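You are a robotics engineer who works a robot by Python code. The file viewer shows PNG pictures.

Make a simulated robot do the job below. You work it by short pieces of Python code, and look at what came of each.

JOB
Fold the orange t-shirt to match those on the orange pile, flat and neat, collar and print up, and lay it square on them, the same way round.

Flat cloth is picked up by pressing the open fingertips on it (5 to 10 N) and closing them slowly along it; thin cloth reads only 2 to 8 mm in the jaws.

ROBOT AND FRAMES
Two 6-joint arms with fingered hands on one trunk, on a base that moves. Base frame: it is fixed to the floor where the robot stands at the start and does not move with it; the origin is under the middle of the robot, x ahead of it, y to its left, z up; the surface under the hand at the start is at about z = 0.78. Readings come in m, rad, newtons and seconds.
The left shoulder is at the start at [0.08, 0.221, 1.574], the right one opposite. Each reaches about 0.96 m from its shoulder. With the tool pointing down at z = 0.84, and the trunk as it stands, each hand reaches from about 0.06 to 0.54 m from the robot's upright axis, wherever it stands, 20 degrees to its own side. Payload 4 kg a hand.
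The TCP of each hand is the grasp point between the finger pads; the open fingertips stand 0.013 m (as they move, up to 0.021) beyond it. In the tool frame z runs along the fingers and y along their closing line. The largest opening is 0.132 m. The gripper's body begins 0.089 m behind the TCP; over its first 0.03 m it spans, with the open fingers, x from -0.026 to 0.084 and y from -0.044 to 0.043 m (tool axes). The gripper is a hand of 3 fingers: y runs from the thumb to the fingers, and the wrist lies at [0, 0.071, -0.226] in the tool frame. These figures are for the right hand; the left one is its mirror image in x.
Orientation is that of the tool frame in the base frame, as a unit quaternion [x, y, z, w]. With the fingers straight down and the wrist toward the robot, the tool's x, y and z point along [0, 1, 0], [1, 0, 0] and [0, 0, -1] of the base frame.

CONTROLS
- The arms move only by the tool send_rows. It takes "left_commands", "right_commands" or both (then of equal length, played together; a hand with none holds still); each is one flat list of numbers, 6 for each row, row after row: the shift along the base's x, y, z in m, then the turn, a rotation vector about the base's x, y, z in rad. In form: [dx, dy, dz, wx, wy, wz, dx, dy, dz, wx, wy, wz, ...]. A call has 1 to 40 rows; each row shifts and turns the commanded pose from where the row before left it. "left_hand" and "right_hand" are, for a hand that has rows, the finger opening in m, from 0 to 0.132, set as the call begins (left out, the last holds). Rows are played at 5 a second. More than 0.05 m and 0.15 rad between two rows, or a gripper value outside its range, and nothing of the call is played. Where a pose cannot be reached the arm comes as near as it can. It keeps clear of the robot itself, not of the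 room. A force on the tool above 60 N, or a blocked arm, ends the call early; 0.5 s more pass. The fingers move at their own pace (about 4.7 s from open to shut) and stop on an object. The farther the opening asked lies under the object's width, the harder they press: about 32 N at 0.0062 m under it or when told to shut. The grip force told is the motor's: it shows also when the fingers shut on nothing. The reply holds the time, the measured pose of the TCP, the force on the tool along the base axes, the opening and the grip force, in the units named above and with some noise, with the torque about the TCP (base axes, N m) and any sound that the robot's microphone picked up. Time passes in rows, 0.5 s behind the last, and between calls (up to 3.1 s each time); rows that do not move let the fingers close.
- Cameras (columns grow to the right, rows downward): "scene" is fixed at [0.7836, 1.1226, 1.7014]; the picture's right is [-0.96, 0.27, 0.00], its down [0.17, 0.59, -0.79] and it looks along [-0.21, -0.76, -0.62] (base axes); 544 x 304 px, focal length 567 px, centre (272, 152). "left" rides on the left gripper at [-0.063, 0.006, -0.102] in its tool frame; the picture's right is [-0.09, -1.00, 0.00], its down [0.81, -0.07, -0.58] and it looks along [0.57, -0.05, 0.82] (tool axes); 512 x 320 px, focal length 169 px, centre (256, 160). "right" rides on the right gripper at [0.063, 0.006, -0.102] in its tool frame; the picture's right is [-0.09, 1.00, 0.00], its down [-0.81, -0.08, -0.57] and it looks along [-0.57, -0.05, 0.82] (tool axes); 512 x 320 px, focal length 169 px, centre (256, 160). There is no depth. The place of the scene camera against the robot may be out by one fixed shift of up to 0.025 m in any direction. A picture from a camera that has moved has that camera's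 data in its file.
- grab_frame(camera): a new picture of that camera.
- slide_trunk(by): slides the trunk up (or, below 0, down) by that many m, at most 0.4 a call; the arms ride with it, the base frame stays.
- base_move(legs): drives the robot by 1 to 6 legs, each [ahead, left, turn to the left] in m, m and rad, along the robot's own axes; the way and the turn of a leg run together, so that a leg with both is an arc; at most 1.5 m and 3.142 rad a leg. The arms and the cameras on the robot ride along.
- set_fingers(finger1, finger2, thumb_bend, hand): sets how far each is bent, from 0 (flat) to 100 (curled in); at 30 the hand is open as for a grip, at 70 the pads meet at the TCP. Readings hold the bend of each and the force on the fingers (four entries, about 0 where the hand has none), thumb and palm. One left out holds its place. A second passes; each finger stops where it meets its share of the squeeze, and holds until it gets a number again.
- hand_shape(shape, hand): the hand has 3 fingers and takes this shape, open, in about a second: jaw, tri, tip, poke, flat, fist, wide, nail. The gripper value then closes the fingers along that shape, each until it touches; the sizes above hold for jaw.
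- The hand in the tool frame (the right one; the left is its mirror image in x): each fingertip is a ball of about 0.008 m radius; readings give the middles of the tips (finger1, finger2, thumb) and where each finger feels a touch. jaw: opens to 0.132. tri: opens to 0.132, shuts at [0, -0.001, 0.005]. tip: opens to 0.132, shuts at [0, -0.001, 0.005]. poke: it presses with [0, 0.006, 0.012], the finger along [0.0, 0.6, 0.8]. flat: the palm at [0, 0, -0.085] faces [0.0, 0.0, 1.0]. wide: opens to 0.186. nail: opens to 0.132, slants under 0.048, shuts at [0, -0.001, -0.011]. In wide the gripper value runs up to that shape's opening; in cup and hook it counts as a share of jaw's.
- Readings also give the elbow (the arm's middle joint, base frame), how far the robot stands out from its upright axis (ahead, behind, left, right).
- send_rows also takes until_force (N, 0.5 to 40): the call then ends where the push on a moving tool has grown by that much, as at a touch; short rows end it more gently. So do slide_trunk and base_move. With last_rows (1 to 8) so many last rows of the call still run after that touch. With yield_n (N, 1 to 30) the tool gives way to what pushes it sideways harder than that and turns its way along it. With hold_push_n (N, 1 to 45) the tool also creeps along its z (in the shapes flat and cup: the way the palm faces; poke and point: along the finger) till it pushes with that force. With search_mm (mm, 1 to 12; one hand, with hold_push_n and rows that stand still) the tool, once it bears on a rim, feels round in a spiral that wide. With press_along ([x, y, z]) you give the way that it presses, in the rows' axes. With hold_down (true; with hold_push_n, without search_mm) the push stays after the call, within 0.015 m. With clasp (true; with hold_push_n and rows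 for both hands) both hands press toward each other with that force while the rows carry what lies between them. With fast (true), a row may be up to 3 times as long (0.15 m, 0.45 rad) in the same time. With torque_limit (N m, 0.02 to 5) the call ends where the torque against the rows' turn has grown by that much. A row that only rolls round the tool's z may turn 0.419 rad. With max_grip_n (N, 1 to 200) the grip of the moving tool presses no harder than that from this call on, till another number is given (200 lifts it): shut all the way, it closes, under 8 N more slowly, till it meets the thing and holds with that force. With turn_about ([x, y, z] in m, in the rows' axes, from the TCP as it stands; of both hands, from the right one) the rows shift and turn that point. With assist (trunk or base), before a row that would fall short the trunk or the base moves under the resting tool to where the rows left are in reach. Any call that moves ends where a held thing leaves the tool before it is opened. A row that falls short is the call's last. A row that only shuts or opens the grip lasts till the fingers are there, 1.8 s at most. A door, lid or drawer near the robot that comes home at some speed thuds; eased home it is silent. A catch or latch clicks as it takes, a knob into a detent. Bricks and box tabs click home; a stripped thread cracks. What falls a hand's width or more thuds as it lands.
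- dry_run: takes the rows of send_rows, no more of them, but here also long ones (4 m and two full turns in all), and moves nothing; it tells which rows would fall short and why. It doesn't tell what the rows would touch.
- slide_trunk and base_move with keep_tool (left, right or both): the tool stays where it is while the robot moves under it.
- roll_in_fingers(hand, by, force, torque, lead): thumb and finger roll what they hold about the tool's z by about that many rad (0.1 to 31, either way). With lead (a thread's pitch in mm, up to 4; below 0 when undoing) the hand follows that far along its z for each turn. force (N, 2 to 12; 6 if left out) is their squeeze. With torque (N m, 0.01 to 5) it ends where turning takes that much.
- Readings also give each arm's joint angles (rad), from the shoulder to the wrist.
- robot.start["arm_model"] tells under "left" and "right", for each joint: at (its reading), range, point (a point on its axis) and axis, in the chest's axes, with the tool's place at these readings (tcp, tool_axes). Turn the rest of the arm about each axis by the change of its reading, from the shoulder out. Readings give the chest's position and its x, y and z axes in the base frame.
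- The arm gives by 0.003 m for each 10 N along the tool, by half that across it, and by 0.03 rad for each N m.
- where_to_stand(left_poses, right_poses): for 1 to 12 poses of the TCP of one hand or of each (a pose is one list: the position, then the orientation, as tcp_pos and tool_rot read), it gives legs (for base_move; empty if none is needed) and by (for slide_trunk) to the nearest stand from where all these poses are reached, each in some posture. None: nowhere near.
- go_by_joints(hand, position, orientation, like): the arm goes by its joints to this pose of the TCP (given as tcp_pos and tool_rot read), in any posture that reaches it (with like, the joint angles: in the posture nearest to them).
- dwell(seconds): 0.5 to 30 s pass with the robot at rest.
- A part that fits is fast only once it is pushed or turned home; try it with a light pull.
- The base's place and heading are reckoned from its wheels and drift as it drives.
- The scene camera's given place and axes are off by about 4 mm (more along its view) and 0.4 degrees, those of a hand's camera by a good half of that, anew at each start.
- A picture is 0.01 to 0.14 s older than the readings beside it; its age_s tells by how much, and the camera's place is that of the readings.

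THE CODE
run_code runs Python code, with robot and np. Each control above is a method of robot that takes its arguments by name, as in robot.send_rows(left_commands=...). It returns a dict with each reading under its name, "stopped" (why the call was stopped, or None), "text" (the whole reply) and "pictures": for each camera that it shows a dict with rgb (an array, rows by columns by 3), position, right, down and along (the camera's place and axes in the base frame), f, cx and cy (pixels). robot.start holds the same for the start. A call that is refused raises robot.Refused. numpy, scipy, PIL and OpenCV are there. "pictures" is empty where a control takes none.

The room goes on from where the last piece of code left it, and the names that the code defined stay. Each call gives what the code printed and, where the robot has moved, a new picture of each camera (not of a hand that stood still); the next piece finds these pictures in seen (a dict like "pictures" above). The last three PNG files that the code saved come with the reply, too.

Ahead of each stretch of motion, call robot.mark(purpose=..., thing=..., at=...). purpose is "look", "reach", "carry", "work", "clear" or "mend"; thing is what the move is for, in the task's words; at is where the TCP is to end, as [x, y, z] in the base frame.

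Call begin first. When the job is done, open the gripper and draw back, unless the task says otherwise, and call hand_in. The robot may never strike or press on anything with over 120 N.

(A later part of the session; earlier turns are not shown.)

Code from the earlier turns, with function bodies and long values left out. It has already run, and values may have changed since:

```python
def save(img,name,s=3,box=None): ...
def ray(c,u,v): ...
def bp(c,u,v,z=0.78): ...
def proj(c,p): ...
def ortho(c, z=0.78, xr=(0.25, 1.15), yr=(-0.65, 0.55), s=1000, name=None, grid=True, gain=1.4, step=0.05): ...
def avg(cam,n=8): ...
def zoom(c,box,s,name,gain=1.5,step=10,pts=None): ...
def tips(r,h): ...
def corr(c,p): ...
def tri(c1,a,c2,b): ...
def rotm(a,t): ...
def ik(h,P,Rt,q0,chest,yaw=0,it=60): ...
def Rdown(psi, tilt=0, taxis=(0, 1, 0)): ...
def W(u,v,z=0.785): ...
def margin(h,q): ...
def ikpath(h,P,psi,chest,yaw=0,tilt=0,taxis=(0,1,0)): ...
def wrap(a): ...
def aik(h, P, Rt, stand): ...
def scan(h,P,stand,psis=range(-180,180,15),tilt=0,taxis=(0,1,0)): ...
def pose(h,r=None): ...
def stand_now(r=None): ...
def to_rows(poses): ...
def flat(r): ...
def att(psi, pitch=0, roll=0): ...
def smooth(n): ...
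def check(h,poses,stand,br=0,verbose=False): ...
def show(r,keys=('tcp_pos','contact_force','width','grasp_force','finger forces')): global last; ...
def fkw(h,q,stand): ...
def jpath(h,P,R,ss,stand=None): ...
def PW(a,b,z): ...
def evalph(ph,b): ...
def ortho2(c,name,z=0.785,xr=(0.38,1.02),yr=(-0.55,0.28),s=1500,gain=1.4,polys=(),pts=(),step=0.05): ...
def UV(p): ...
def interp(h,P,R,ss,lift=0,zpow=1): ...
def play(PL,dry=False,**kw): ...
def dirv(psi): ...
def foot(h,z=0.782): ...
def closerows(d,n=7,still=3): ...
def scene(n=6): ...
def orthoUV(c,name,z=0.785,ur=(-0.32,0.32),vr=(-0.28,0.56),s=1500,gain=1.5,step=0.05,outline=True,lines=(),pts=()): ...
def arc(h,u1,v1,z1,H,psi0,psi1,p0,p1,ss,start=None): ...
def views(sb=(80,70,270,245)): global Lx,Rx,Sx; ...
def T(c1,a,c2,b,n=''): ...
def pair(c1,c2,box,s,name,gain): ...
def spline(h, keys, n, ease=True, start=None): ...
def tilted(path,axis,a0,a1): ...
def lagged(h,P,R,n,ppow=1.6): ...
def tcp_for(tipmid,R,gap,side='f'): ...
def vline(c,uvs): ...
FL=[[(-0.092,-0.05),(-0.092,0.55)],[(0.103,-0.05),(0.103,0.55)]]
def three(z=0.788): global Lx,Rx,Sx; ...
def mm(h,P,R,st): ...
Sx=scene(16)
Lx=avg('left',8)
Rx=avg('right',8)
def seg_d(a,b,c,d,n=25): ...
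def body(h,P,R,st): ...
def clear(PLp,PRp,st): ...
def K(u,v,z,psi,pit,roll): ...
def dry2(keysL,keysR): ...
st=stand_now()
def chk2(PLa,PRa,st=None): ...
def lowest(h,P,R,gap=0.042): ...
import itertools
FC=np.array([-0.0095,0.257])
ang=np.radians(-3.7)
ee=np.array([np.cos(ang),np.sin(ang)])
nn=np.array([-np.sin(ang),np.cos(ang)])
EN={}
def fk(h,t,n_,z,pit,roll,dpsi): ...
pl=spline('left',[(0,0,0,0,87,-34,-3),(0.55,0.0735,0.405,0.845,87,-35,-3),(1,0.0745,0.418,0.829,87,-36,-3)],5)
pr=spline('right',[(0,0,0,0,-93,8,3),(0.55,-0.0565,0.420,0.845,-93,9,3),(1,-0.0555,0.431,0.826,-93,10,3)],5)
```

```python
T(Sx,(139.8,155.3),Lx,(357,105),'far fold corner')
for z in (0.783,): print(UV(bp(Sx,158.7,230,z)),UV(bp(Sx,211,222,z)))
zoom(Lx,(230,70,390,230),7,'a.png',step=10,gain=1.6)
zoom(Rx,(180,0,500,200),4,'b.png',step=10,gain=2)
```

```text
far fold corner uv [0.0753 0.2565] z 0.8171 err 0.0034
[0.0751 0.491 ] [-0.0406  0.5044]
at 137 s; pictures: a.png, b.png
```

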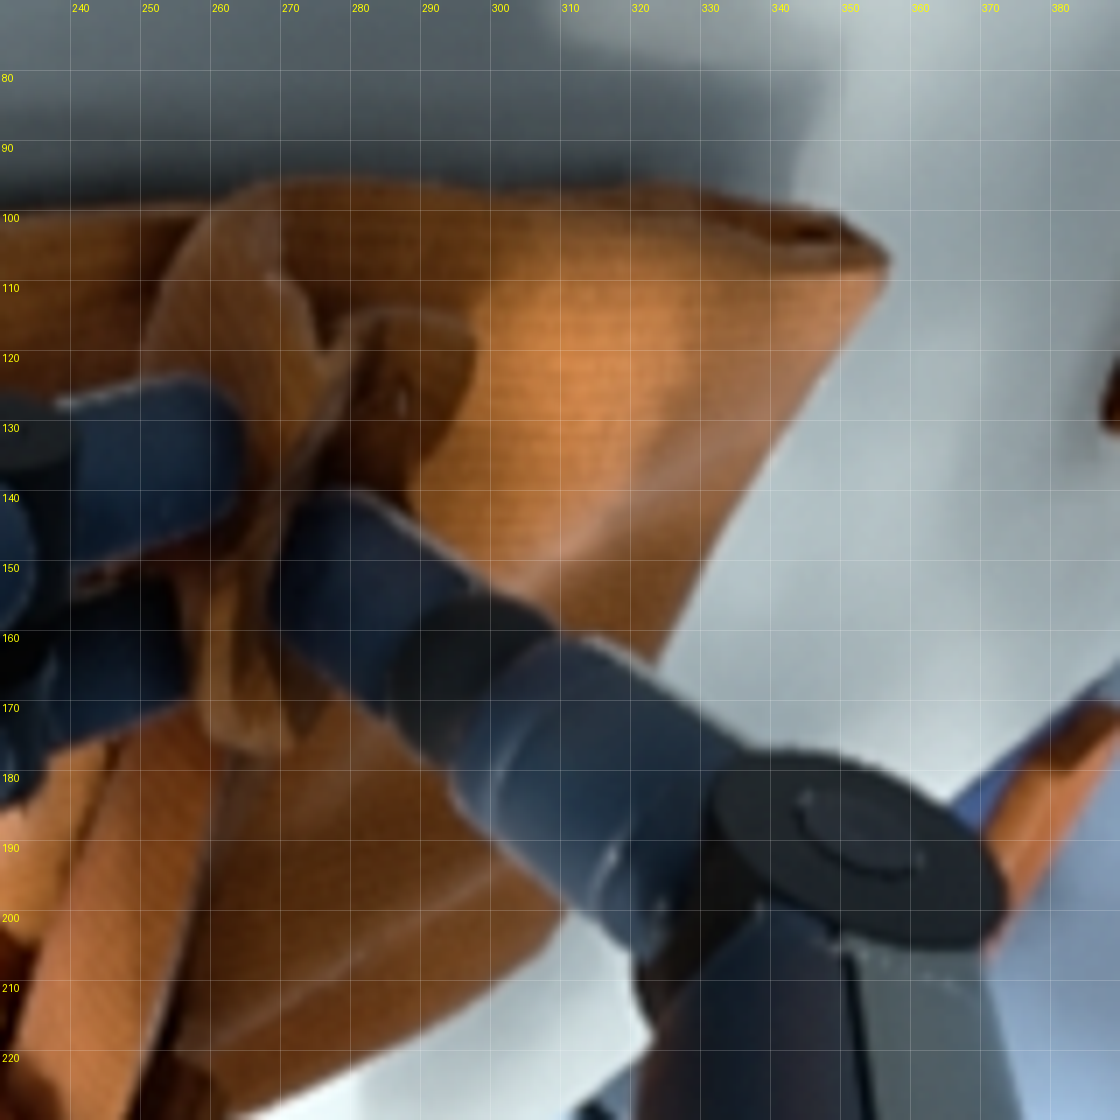

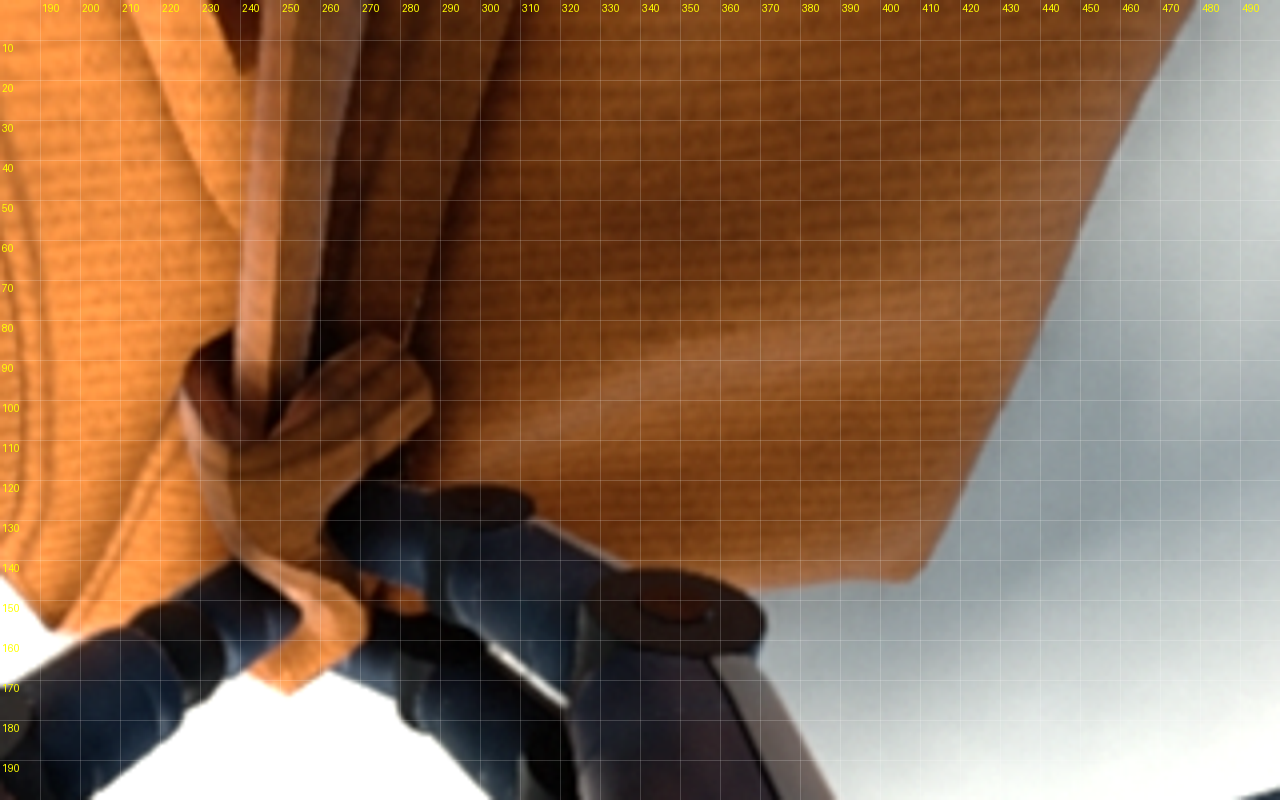

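```python
for z in(0.82,0.85): print('box',bp(Sx,205,255,z),bp(Sx,90,277,z),UV(bp(Sx,205,255,z)),UV(bp(Sx,90,277,z)))
pl=spline('left',[(0,0,0,0,87,-36,-3),(0.3,0.075,0.421,0.829,87,-26,-4),(0.58,0.078,0.455,0.823,87,-17,-5),(0.84,0.081,0.495,0.812,87,-14,-6),(1,0.082,0.513,0.826,87,-16,-6)],13,ease=False)
pr=spline('right',[(0,0,0,0,-93,10,3),(0.3,-0.056,0.434,0.827,-93,0,5),(0.58,-0.053,0.468,0.824,-93,-8,7),(0.84,-0.050,0.508,0.815,-93,-8,8),(1,-0.049,0.526,0.829,-93,-8,8)],13,ease=False)
chk2(pl,pr);play({'left':pl,'right':pr},dry=True)
```

```text
box [0.6984 0.3319 0.82  ] [0.9245 0.3281 0.82  ] [0.0004 0.6283] [0.226  0.6106]
box [0.7009 0.3588 0.85  ] [0.9194 0.3551 0.85  ] [0.0047 0.655 ] [0.2225 0.6379]
clear min 0.012 fore-wr at 13 | margins L 0.07 R 0.66
   L max step 0.013 m 0.049 rad
   R max step 0.013 m 0.050 rad
every row is in reach
left fingertips at the last pose, as now bent (base frame): [[0.799, 0.221, 0.823], [0.775, 0.222, 0.821], [0.786, 0.204, 0.828]]
right fingertips at the last pose, as now bent (base frame): [[0.667, 0.217, 0.825], [0.644, 0.223, 0.821], [0.656, 0.236, 0.829]]
at 137 s; pictures: scene
```

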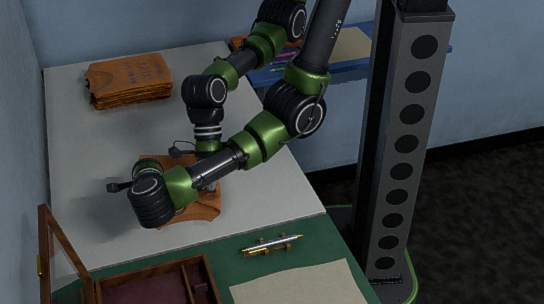

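```python
robot.mark(purpose='clear',thing='hem of the orange t-shirt',at=list(W(0.016,0.52,0.828)))
play({'left':pl,'right':pr},left_hand=0.026,right_hand=0.026)
print(UV(pose('left')[0]),UV(pose('right')[0]))
views()
```

```text
t 140.2 stopped: None | base [0.2243, -0.0563, -0.193] chest [0.2254, -0.0542, 1.4003]
   left tcp_pos=[0.7868, 0.2212, 0.8266] contact_force=[-1.1, 0.8, 0.7] width=0.0255 grasp_force=0.1 finger forces=[0.1, 0.0, 0.0, 0.0, 0.0, 0.1]
   right tcp_pos=[0.6553, 0.2268, 0.8284] contact_force=[-0.3, -0.4, -0.4] width=0.026 grasp_force=0.1 finger forces=[0.0, 0.0, 0.0, 0.0, 0.1, 0.0]
[0.082  0.5123] [-0.0489  0.5259]
at 140 s; pictures: scene, right, left, a.png, b.png, c.png
```

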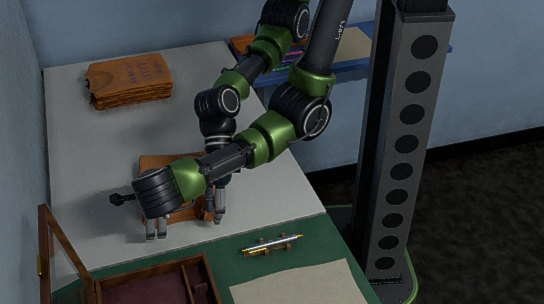

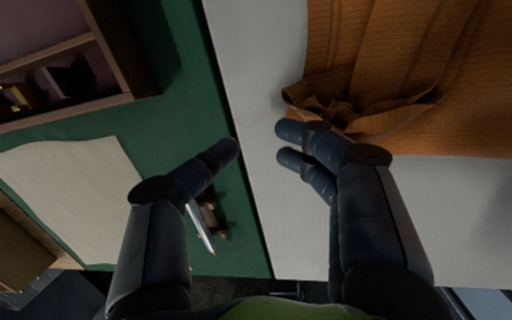

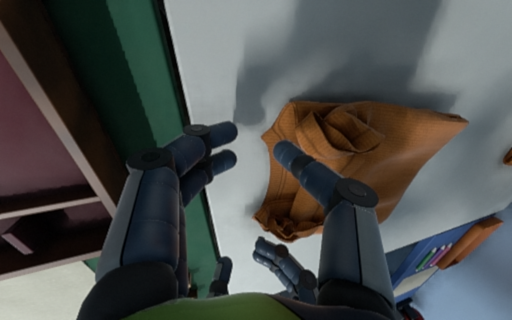

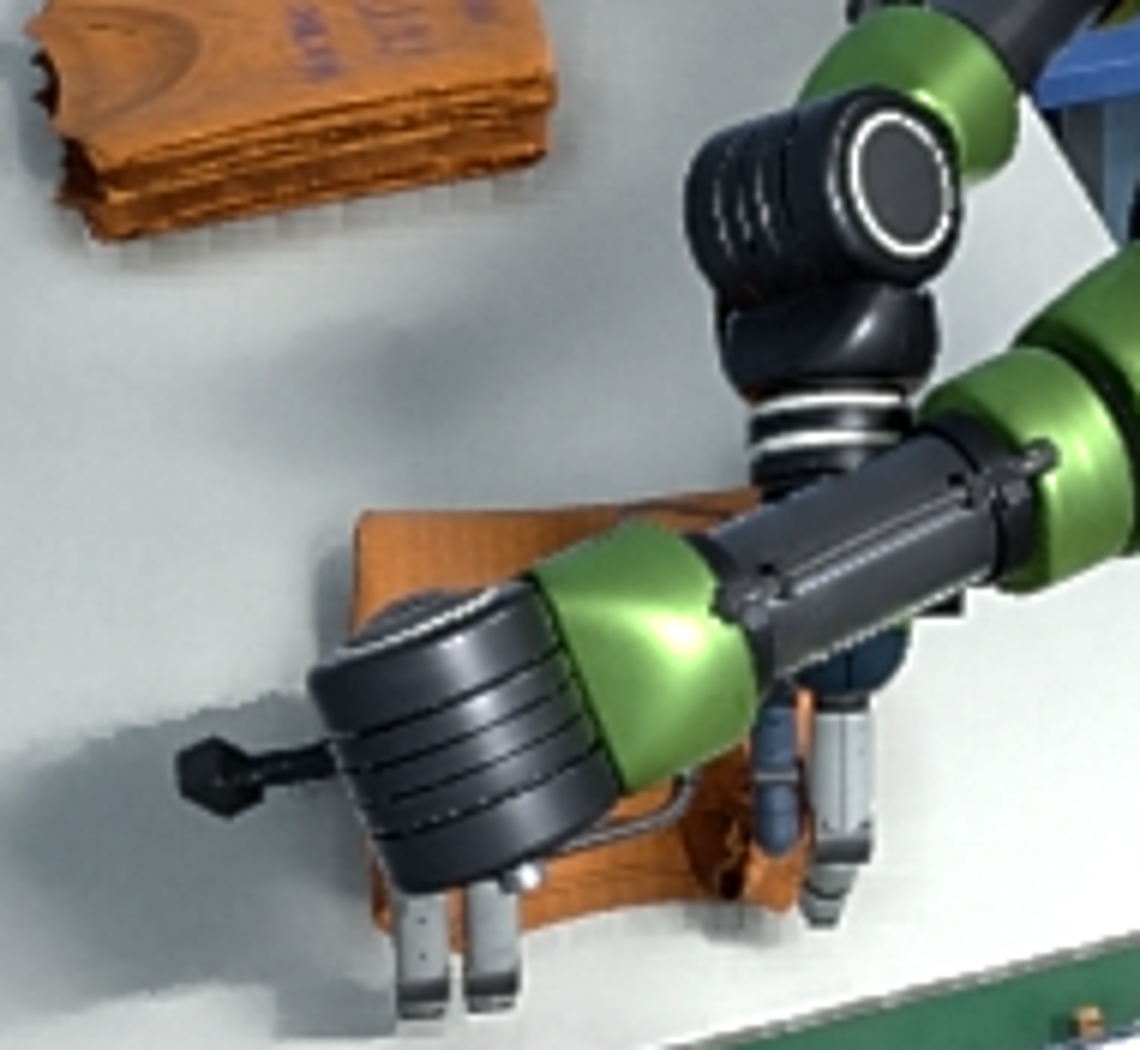

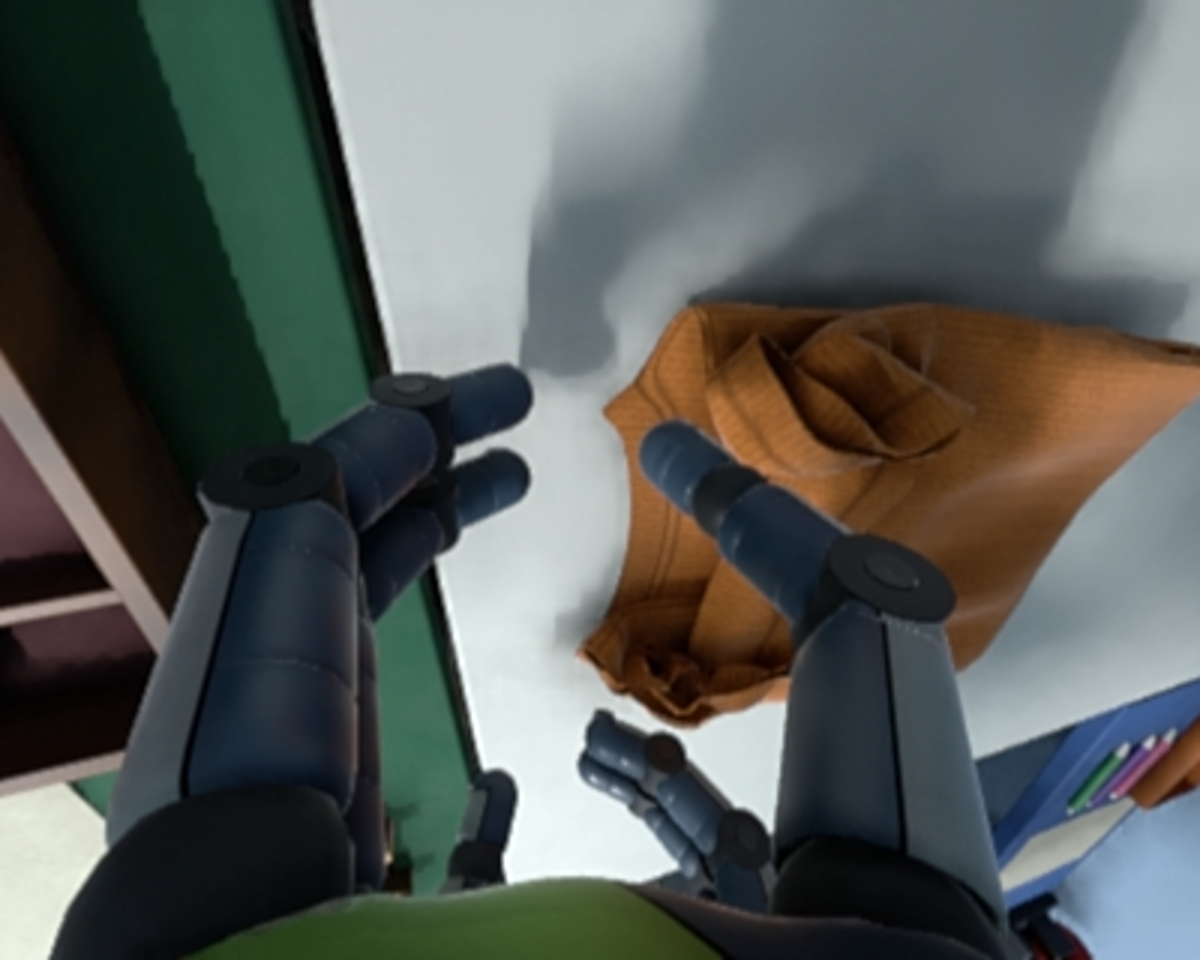

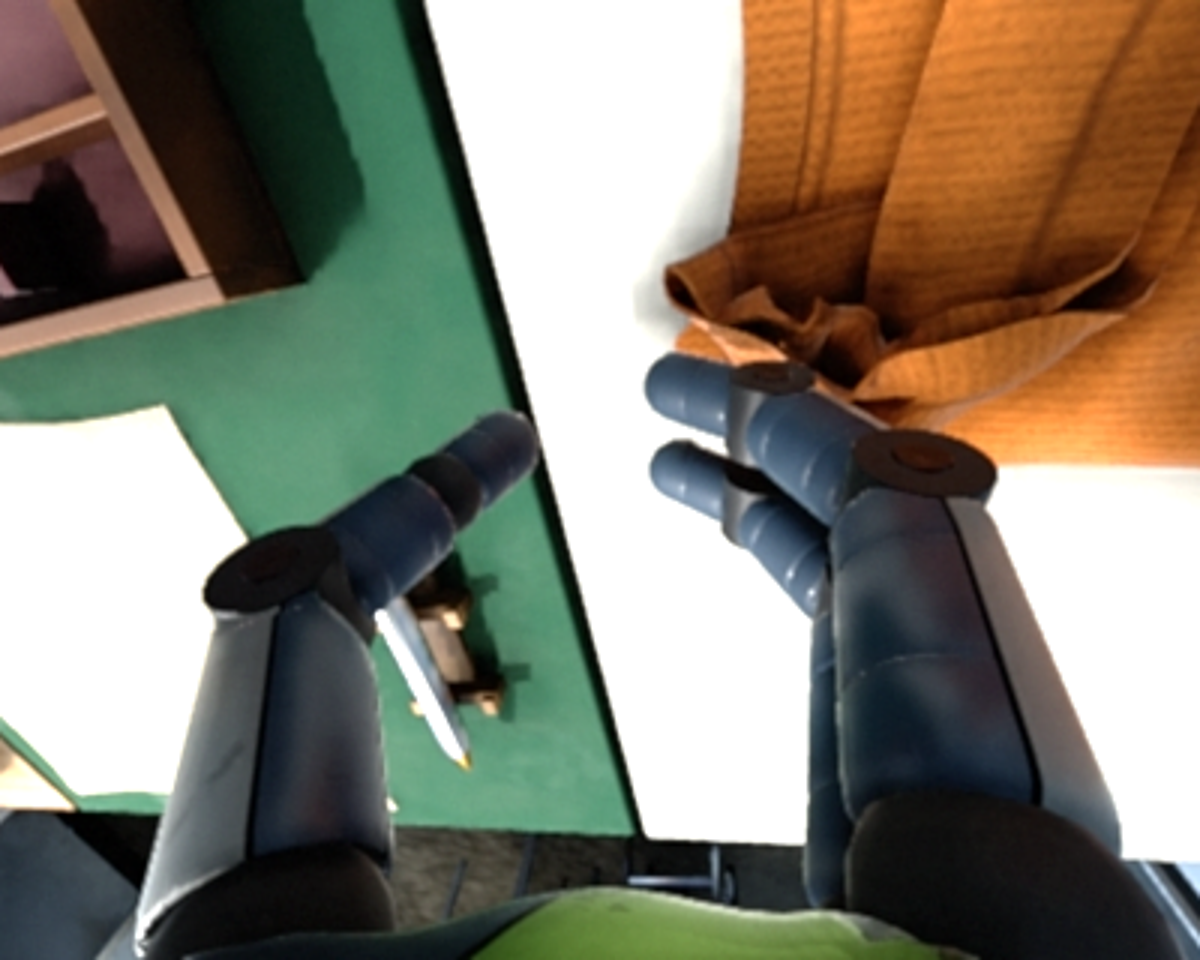

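```python
Lx=avg('left',8);Rx=avg('right',8)
zoom(Lx,(245,85,400,250),7,'a.png',step=10,gain=1.7)
zoom(Rx,(265,0,470,170),6,'b.png',step=10,gain=2.2)
orthoUV(Lx,'c.png',z=0.808,ur=(-0.13,0.13),vr=(0.2,0.53),s=3500,gain=1.6,step=0.02,outline=False)
```

```text
at 140 s; pictures: a.png, b.png, c.png
```

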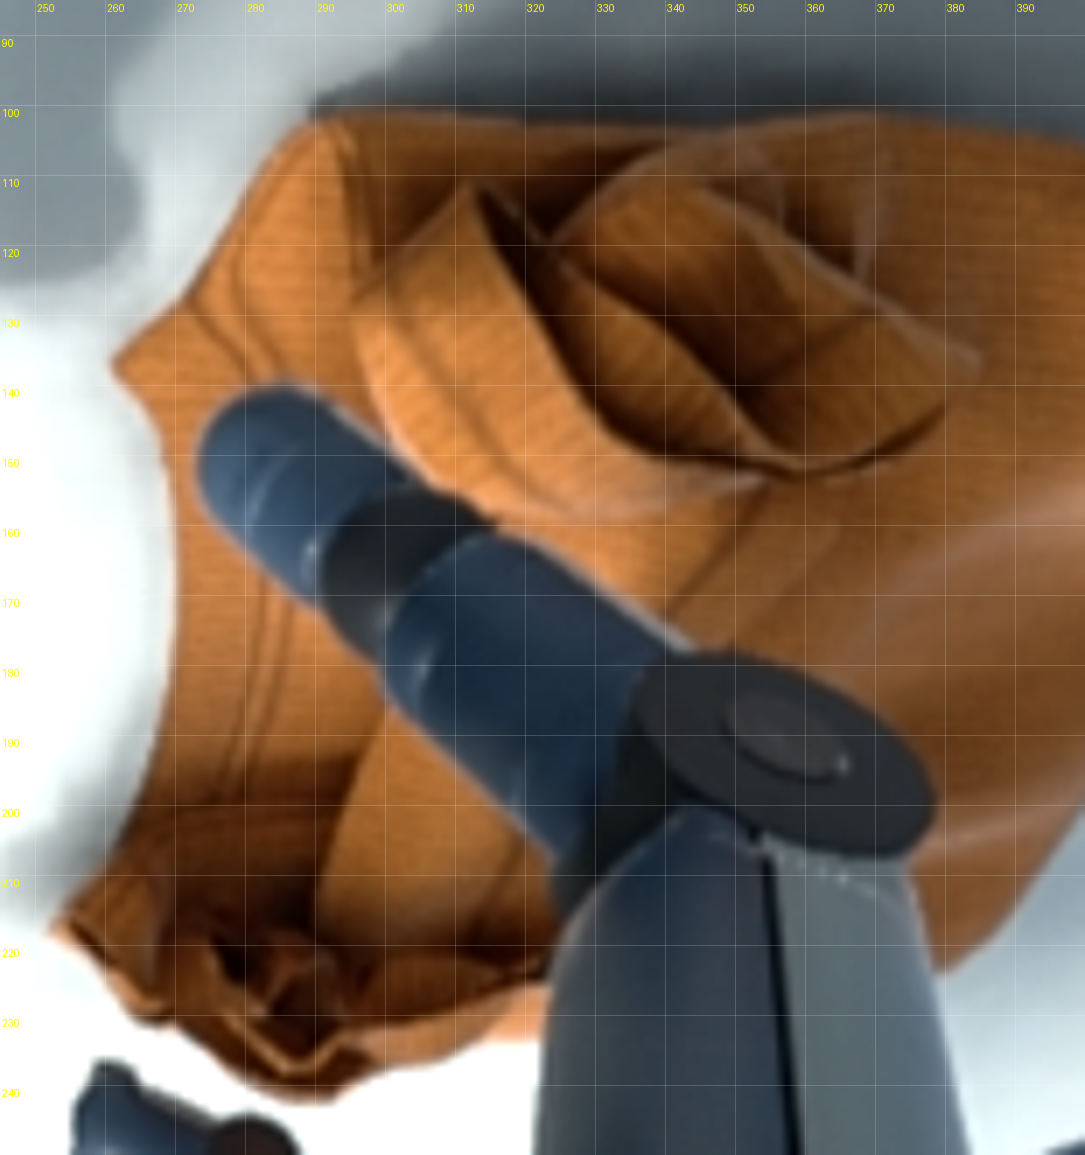

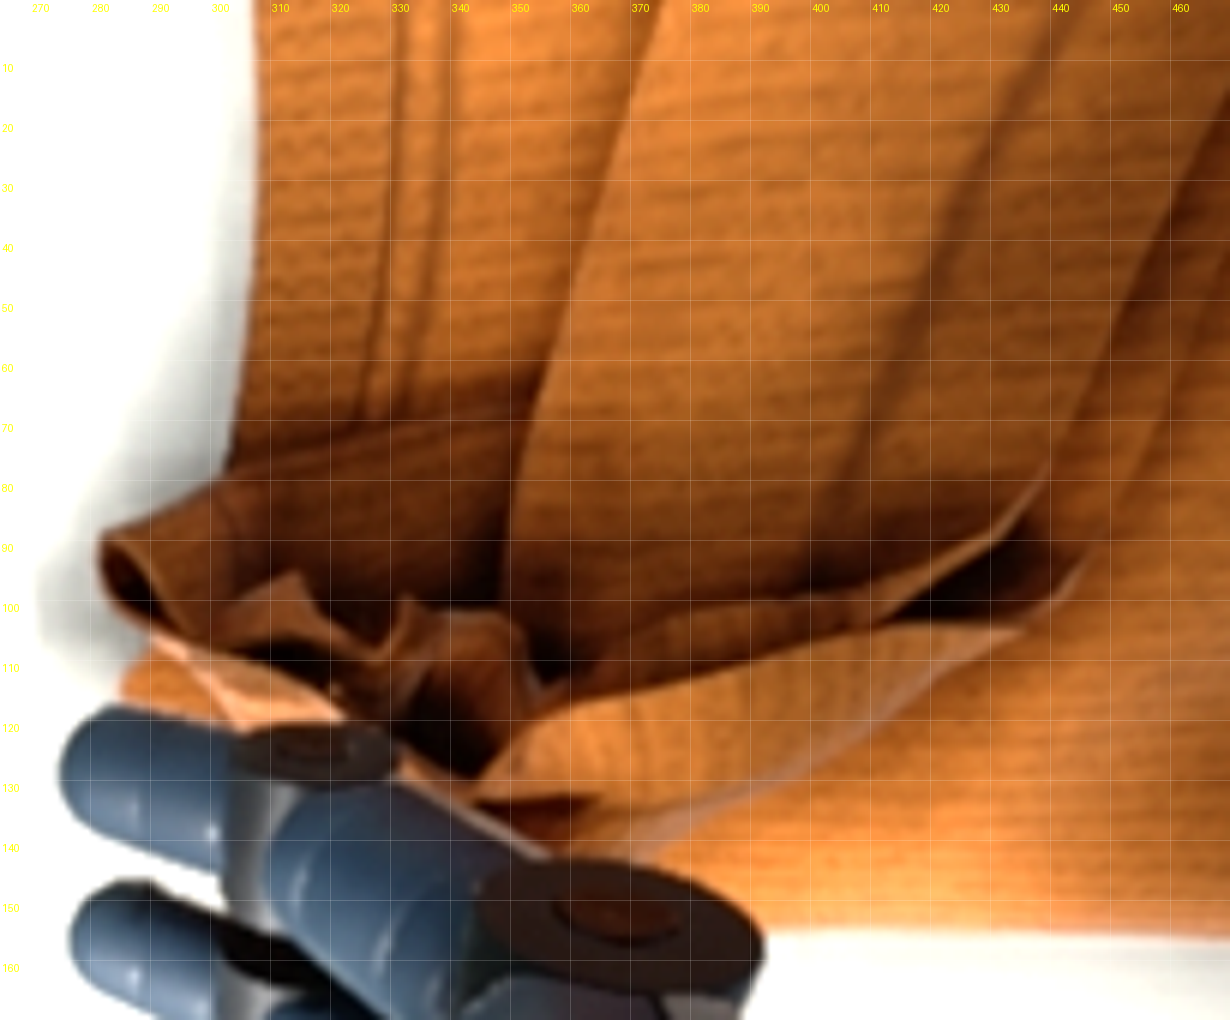

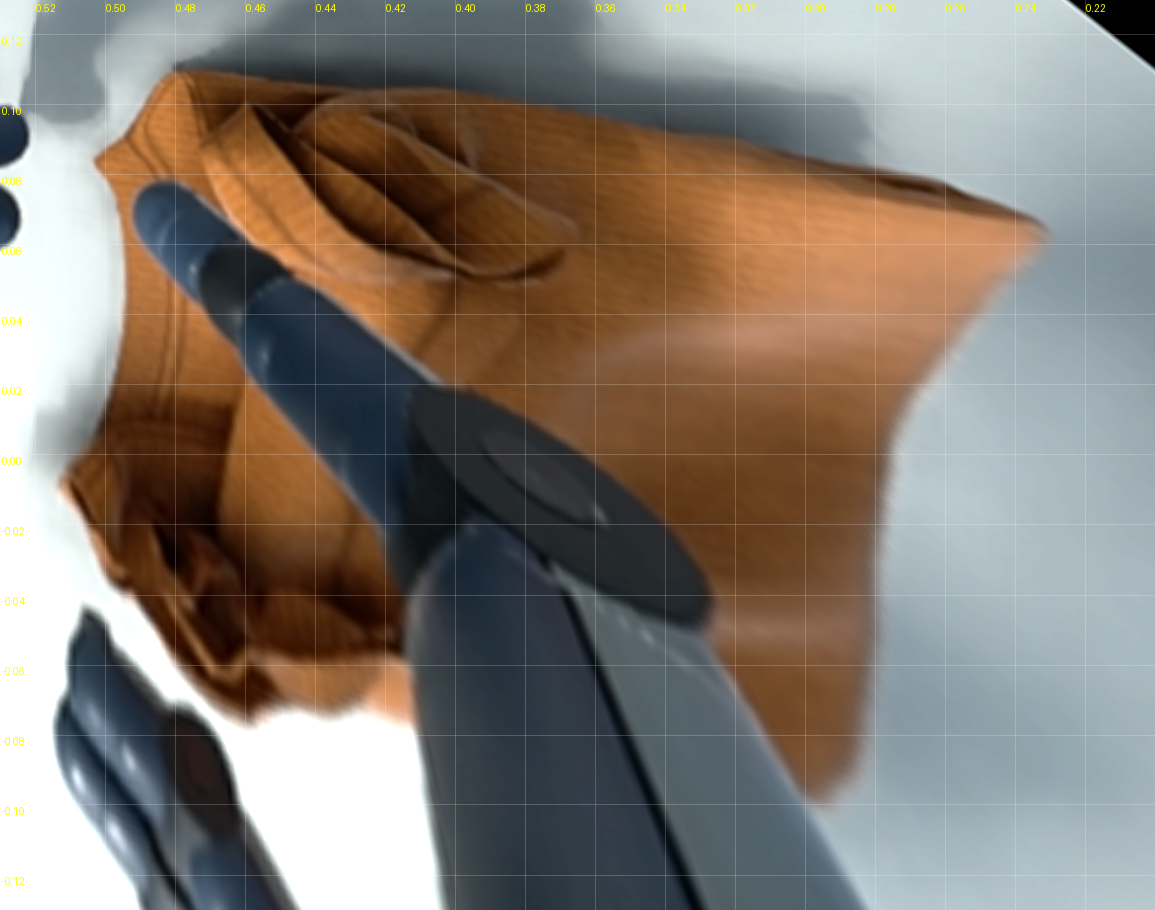

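```python
T(Rx,(282,89),Lx,(253,217),'near flap corner')
T(Rx,(343,133),Lx,(287,238),'near hem top')
T(Rx,(314,95),Lx,(275,218),'near crumple')
T(Rx,(400,104),Lx,(310,230),'near band')
T(Rx,(432,88),Lx,(322,223),'near base edge')
T(Rx,(350,85),Lx,(291,208),'crease')
for z in (0.81,0.82,0.83):
    print(z,'far corner',UV(bp(Lx,381,140,z)),'wall',UV(bp(Lx,358,152,z)),UV(bp(Lx,332,146,z)),'Zloop',UV(bp(Lx,312,112,z)),'base edge',UV(bp(Lx,364,162,z)),UV(bp(Rx,468,15,z)),'crease',UV(bp(Rx,375,0,z)))
print(Lx['position'],Rx['position'])
L1x,R1x=Lx,Rx
```

```text
near flap corner uv [-0.0154  0.5064] z 0.8002 err 0.0084
near hem top uv [-0.0505  0.468 ] z 0.8155 err 0.0082
near crumple uv [-0.023   0.4825] z 0.8039 err 0.0043
near band uv [-0.0335  0.4431] z 0.8258 err 0.0112
near base edge uv [-0.0276  0.4285] z 0.8255 err 0.0101
crease uv [-0.022   0.4573] z 0.7966 err 0.0056
0.81 far corner [0.0636 0.3724] wall [0.0537 0.3982] [0.0661 0.4329] Zloop [0.1009 0.4606] base edge [0.039  0.3848] [0.0035 0.4034] crease [0.0207 0.448 ]
0.82 far corner [0.0699 0.3867] wall [0.0609 0.4103] [0.0722 0.4421] Zloop [0.104  0.4674] base edge [0.0474 0.3981] [0.0031 0.4109] crease [0.0189 0.452 ]
0.83 far corner [0.0762 0.401 ] wall [0.0681 0.4225] [0.0783 0.4513] Zloop [0.1072 0.4743] base edge [0.0558 0.4113] [0.0026 0.4184] crease [0.0171 0.456 ]
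[0.8416 0.2544 0.9287] [0.7034 0.2028 0.9378]
at 140 s; pictures: none, as the robot has not moved
```

```python
pl=spline('left',[(0,0,0,0,87,-16,-6),(0.3,0.081,0.500,0.858,90,-12,-5),(0.7,0.076,0.43,0.872,98,-4,-2),(1,0.072,0.385,0.862,104,0,0)],11)
pr=spline('right',[(0,0,0,0,-93,-8,8),(0.22,-0.052,0.510,0.860,-93,-8,8),(0.6,-0.066,0.39,0.880,-93,-3,6),(1,-0.078,0.275,0.868,-92,1.5,4)],11)
chk2(pl,pr);play({'left':pl,'right':pr},dry=True)
robot.mark(purpose='mend',thing='turned-back hem of the orange t-shirt',at=list(pl[-1][0]))
play({'left':pl,'right':pr},left_hand=0.034,right_hand=0.043)
Sx=scene();Lx=avg('left',8);Rx=avg('right',8)
zoom(Lx,(130,50,400,250),4,'a.png',step=10,gain=1.5)
zoom(Rx,(0,0,330,200),4,'b.png',step=10,gain=2.0)
zoom(Sx,(120,135,240,240),9,'c.png',step=5,gain=1.9)
```

```text
clear min 0.006 fore-wr at 2 | margins L 0.06 R 0.55
   L max step 0.024 m 0.061 rad
   R max step 0.043 m 0.036 rad
every row is in reach
left fingertips at the last pose, as now bent (base frame): [[0.791, 0.117, 0.857], [0.768, 0.111, 0.857], [0.79, 0.072, 0.858]]
right fingertips at the last pose, as now bent (base frame): [[0.653, -0.046, 0.865], [0.629, -0.047, 0.863], [0.643, -0.004, 0.865]]
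t 143.0 stopped: None | base [0.2243, -0.0563, -0.193] chest [0.225, -0.0558, 1.4003]
   left tcp_pos=[0.7845, 0.0936, 0.8619] contact_force=[-0.4, -0.3, -0.5] width=0.0331 grasp_force=0.0 finger forces=[0.0, 0.0, 0.0, 0.0, 0.1, 0.0]
   right tcp_pos=[0.641, -0.0259, 0.869] contact_force=[-0.2, -0.4, -0.1] width=0.0421 grasp_force=0.1 finger forces=[0.0, 0.0, 0.0, 0.0, 0.0, 0.0]
at 143 s; pictures: scene, right, left, a.png, b.png, c.png
```

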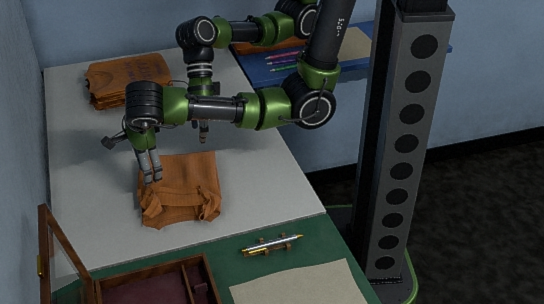

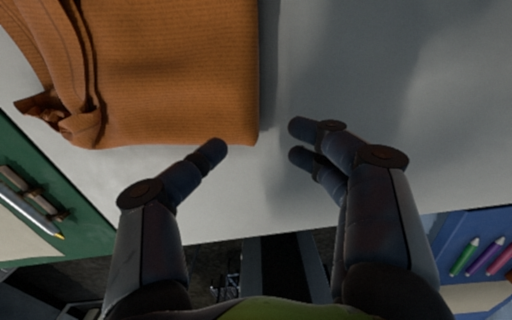

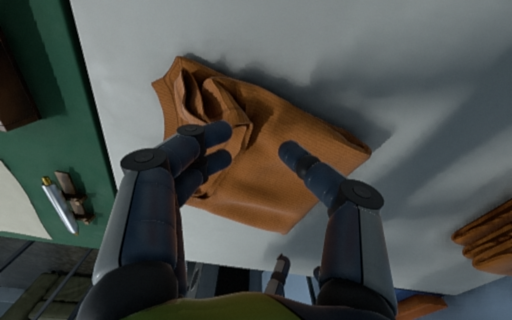

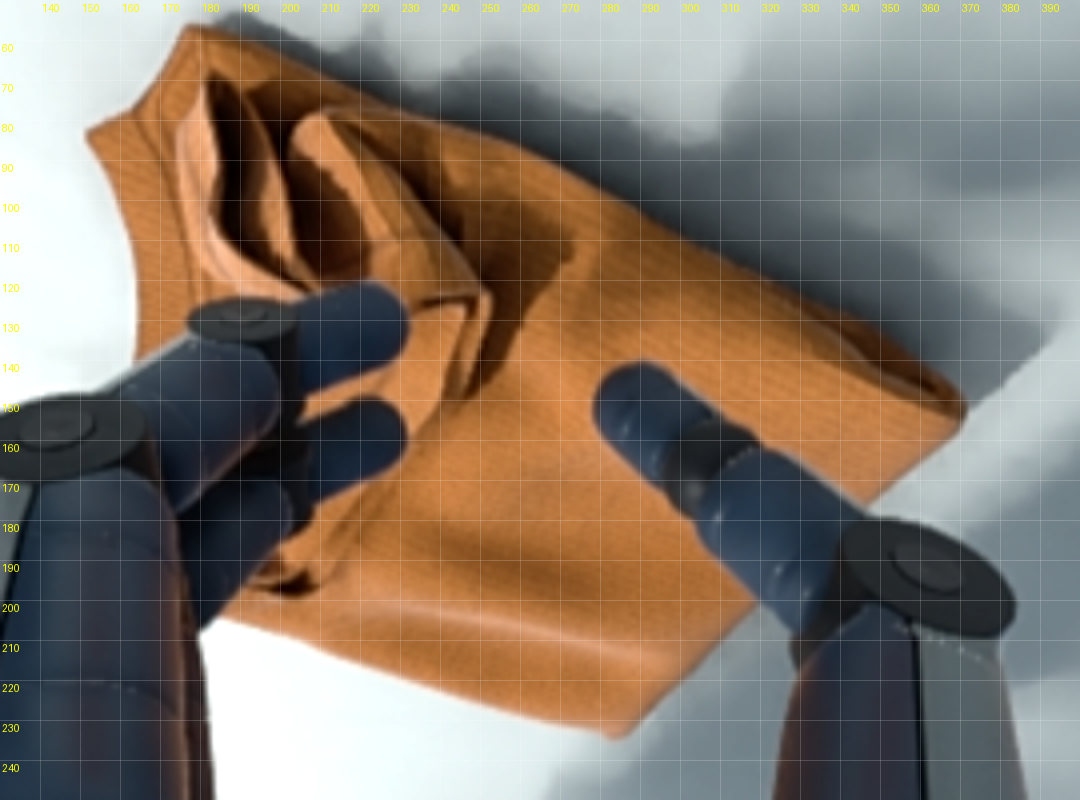

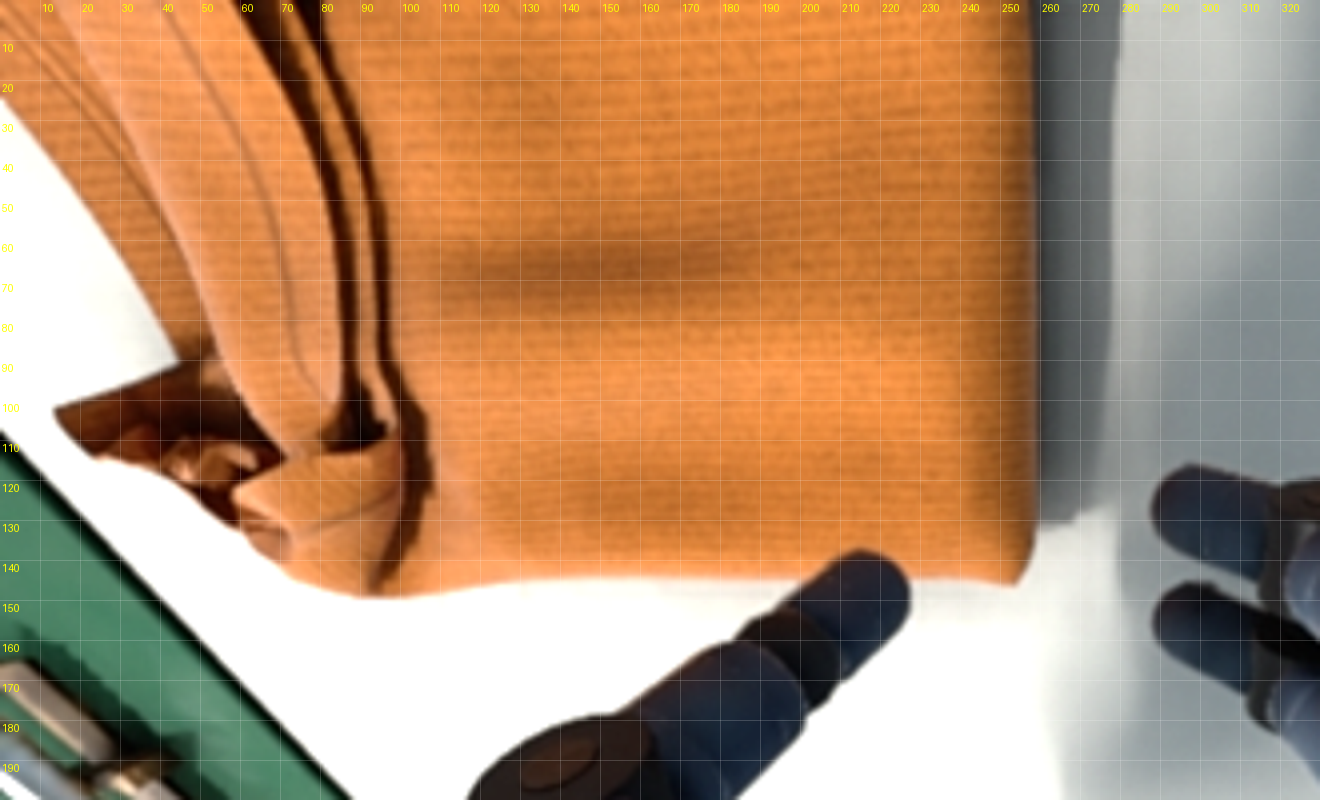

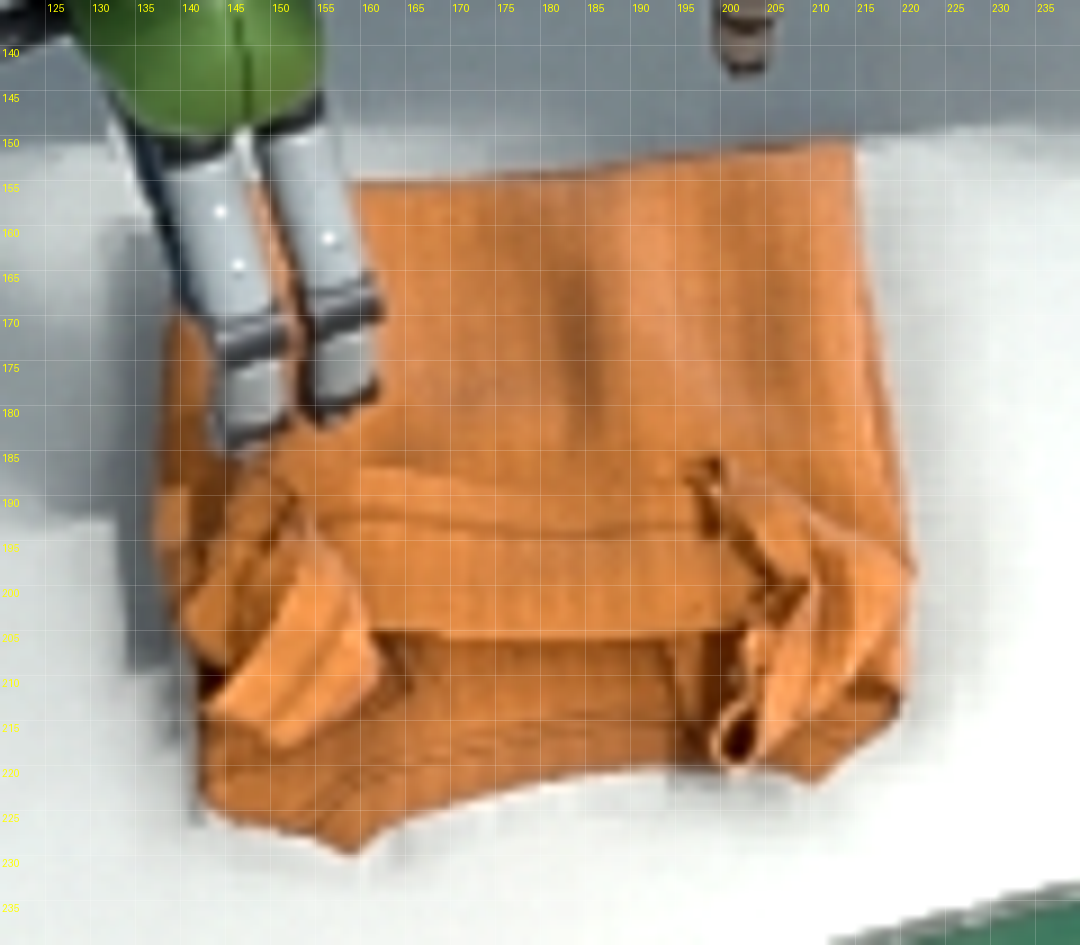

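```python
T(L1x,(385,137),Lx,(251,123),'far corner')
T(L1x,(367,129),Lx,(240,109),'far stitch at fold')
T(L1x,(312,112),Lx,(182,68),'far flap tip')
T(L1x,(289,102),Lx,(177,57),'far shoulder')
T(L1x,(261,137),Lx,(151,83),'far collar tip')
T(L1x,(469,121),Lx,(371,153),'far fold corner')
T(L1x,(364,161),Lx,(248,149),'base edge far')
T(R1x,(282,89),Rx,(14,102),'near flap tip')
T(R1x,(343,133),Rx,(58,123),'near hem top')
T(R1x,(436,104),Rx,(98,108),'near kink outer ply')
T(R1x,(433,87),Rx,(84,102),'near kink inner ply')
T(Sx,(199,186),Rx,(98,108),'near kink S')
T(Sx,(214.5,151),Rx,(254,146),'near fold corner')
T(Sx,(221.5,198.5),Rx,(93,149),'near edge at crease')
T(Sx,(180,189),Rx,(86,25),'mid hem edge?')
orthoUV(Sx,'a.png',z=0.805,ur=(-0.13,0.13),vr=(0.2,0.53),s=3500,gain=1.8,step=0.02,outline=False)
```

```text
far corner uv [0.0765 0.3915] z 0.8256 err 0.0010
far stitch at fold uv [0.0821 0.4034] z 0.8154 err 0.0013
far flap tip uv [0.0994 0.4572] z 0.8051 err 0.0001
far shoulder uv [0.1035 0.4688] z 0.7845 err 0.0013
far collar tip uv [0.0721 0.4946] z 0.7813 err 0.0000
far fold corner uv [0.0765 0.2665] z 0.8203 err 0.0016
base edge far uv [0.041  0.3856] z 0.8100 err 0.0010
near flap tip uv [-0.0145  0.5023] z 0.8014 err 0.0002
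near hem top uv [-0.0446  0.4633] z 0.8150 err 0.0102
near kink outer ply uv [-0.0364  0.4126] z 0.8170 err 0.0047
near kink inner ply uv [-0.0274  0.4181] z 0.8197 err 0.0009
near kink S uv [-0.0356  0.4133] z 0.8157 err 0.0027
near fold corner uv [-0.107   0.2805] z 0.8031 err 0.0006
near edge at crease uv [-0.0764  0.4596] z 0.8039 err 0.0035
mid hem edge? uv [0.0149 0.3922] z 0.8036 err 0.0196
at 143 s; pictures: a.png
```

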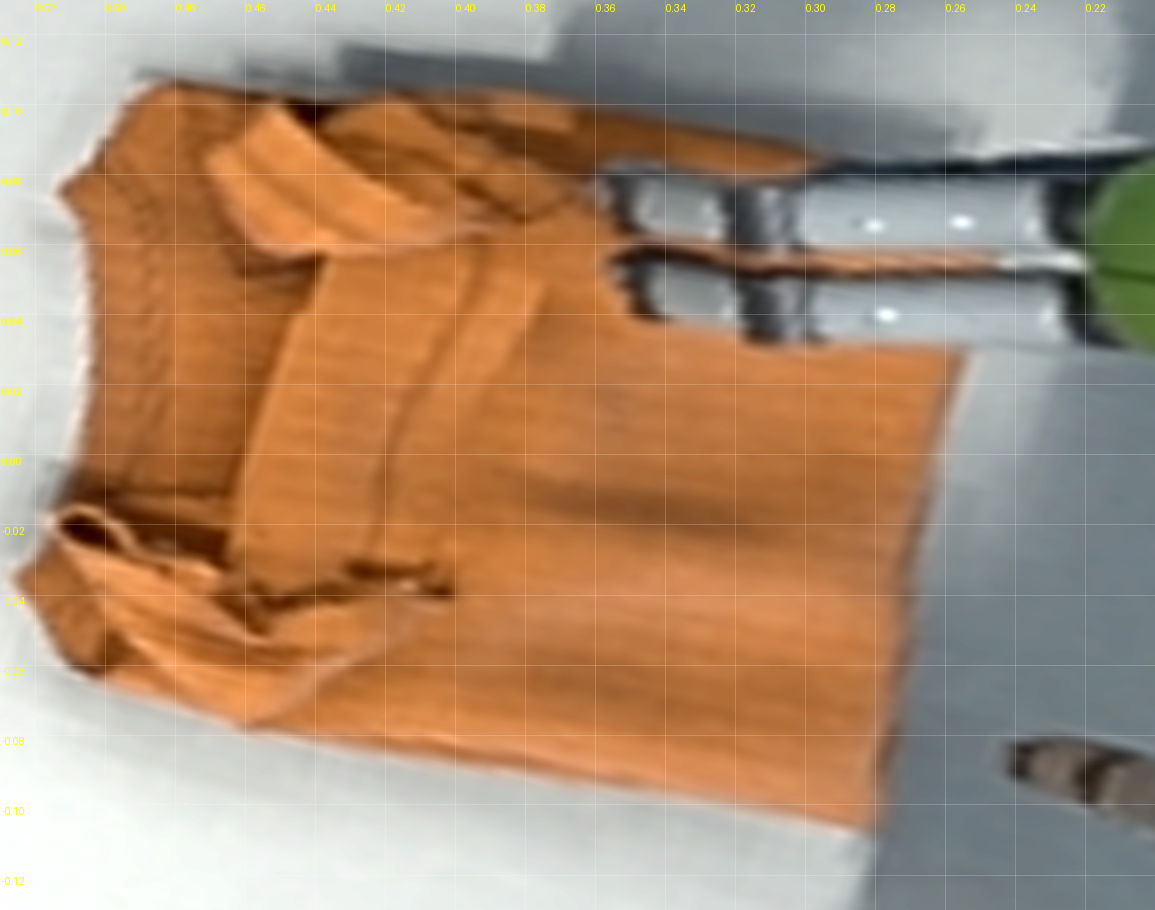

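```python
def viatip(u,v,z,psi,pit,roll,gap,side):
    R=att(psi,pit,roll);return (tcp_for(W(u,v,z),R,gap,side),R)
for cz in (1.40,1.46,1.50,1.54):
    s2=st[:3]+(cz,);res=[]
    for lps,lp,lr,rp,rr in itertools.product((88,104,120),(8,18),(-12,0,12),(-12,-25),(0,10,20)):
        cs=[clear(viatip(0.068+du,0.372+dv,0.815,lps,lp,lr,0.034,'t'),viatip(-0.045+du,0.392+dv,0.813,-94,rp,rr,0.034,'f'),s2) for du,dv in((0,0),(0.012,0.125))]
        m=min(min(c[2:]) for c in cs);cl=min(c[0] for c in cs)
        res.append((min(m/5,cl),lps,lp,lr,rp,rr,round(float(cl),3),round(float(m),2)))
    res.sort(reverse=True);print(cz);[print('  ',r[1:]) for r in res[:6]]
# carry
PA=np.radians(86.0);
def two(mid,psi,pit,half=0.062,roll=14,skew=0,p0=4):
    # psi: heading of the print's normal while hanging; hands as a rigid pair
    Rz=rotm([0,0,1],np.radians(psi));Rp=rotm([0,-1,0],np.radians(pit))
    ey=Rz@np.array([0,1.,0])
    return (np.array(mid)+half*ey,Rz@Rp@att(skew,p0,-roll)),(np.array(mid)-half*ey,Rz@Rp@att(skew,p0,roll))
for cz in (1.45,1.50,1.54,1.58):
    s2=st[:3]+(cz,);print(cz)
    for nm,mid,psi,pit in [('pinch',W(-0.010,0.302,0.80),-94,0),('up1',W(-0.005,0.33,0.90),-90,15),('up2',W(0.0,0.31,1.0),-75,35),('up3',W(0.05,0.2,1.06),-45,50),('up4',W(0.12,0.03,1.07),-15,55),('far',PW(0.25,0,1.06),5.5,55),('half',PW(0.15,0,0.97),5.5,55),('end',PW(0.04,0,0.87),5.5,50),('out',PW(-0.04,0,0.87),5.5,40)]:
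        a,b=two(mid,psi,pit);print('  ',nm,'%.3f %s %.2f %.2f'%clear(a,b,s2))
```

```text
1.4
   (120, 8, 12, -25, 10, 0.023, 0.29)
   (104, 8, 12, -25, 10, 0.022, 0.17)
   (104, 8, 12, -25, 20, 0.02, 0.17)
   (120, 8, 12, -25, 20, 0.02, 0.29)
   (88, 8, 0, -25, 10, 0.017, 0.15)
   (88, 8, 0, -25, 20, 0.016, 0.15)
1.46
   (104, 8, 12, -25, 20, 0.056, 0.32)
   (120, 8, 12, -25, 20, 0.052, 0.44)
   (104, 18, 12, -25, 20, 0.047, 0.35)
   (120, 18, 12, -25, 20, 0.047, 0.44)
   (88, 18, 12, -25, 20, 0.046, 0.26)
   (88, 8, 12, -25, 20, 0.059, 0.22)
1.5
   (88, 8, 12, -25, 20, 0.059, 0.34)
   (120, 18, 12, -25, 20, 0.058, 0.53)
   (104, 8, 12, -25, 20, 0.058, 0.44)
   (104, 18, 12, -25, 20, 0.057, 0.47)
   (120, 8, 12, -25, 20, 0.055, 0.53)
   (88, 18, 12, -25, 20, 0.054, 0.38)
1.54
   (120, 18, 12, -12, 20, -9.0, -9.0)
   (120, 18, 12, -12, 10, -9.0, -9.0)
   (120, 18, 12, -12, 0, -9.0, -9.0)
   (120, 18, 12, -25, 20, -9.0, -9.0)
   (120, 18, 12, -25, 10, -9.0, -9.0)
   (120, 18, 12, -25, 0, -9.0, -9.0)
1.45
   pinch 0.003 cam-cam 0.21 0.95
   up1 -0.051 fore-wr -0.01 0.62
   up2 -0.023 fore-wr -0.21 0.17
   up3 0.003 cam-cam -0.05 0.08
   up4 0.003 cam-cam 0.26 0.20
   far 0.003 cam-cam 0.53 0.30
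   half 0.003 cam-cam 0.63 0.36
   end 0.003 cam-cam 0.76 0.43
   out 0.003 cam-cam 0.61 0.22
1.5
   pinch 0.003 cam-cam 0.39 1.03
   up1 -0.041 fore-fore 0.13 0.76
   up2 -0.024 fore-wr -0.07 0.31
   up3 0.003 cam-cam 0.08 0.22
   up4 0.003 cam-cam 0.40 0.34
   far 0.003 cam-cam 0.66 0.42
   half 0.003 cam-cam 0.78 0.50
   end 0.003 cam-cam 0.84 0.58
   out 0.003 cam-cam 0.77 0.36
1.54
   pinch -9.000 reach False True -9.00 -9.00
   up1 -0.028 fore-fore 0.25 0.82
   up2 -0.024 fore-wr 0.04 0.42
   up3 0.003 cam-cam 0.19 0.33
   up4 0.003 cam-cam 0.51 0.45
   far 0.003 cam-cam 0.79 0.53
   half 0.003 cam-cam 0.83 0.61
   end 0.003 cam-cam 0.56 0.70
   out 0.003 cam-cam 0.82 0.49
1.58
   pinch -9.000 reach False True -9.00 -9.00
   up1 -0.006 fore-fore 0.38 0.84
   up2 -0.024 fore-fore 0.16 0.53
   up3 0.003 cam-cam 0.30 0.45
   up4 0.003 cam-cam 0.62 0.57
   far 0.003 cam-cam 0.63 0.65
   half 0.003 cam-cam 0.57 0.74
   end -9.000 reach False True -9.00 -9.00
   out 0.003 cam-cam 0.50 0.62
at 143 s; pictures: none, as the robot has not moved
```

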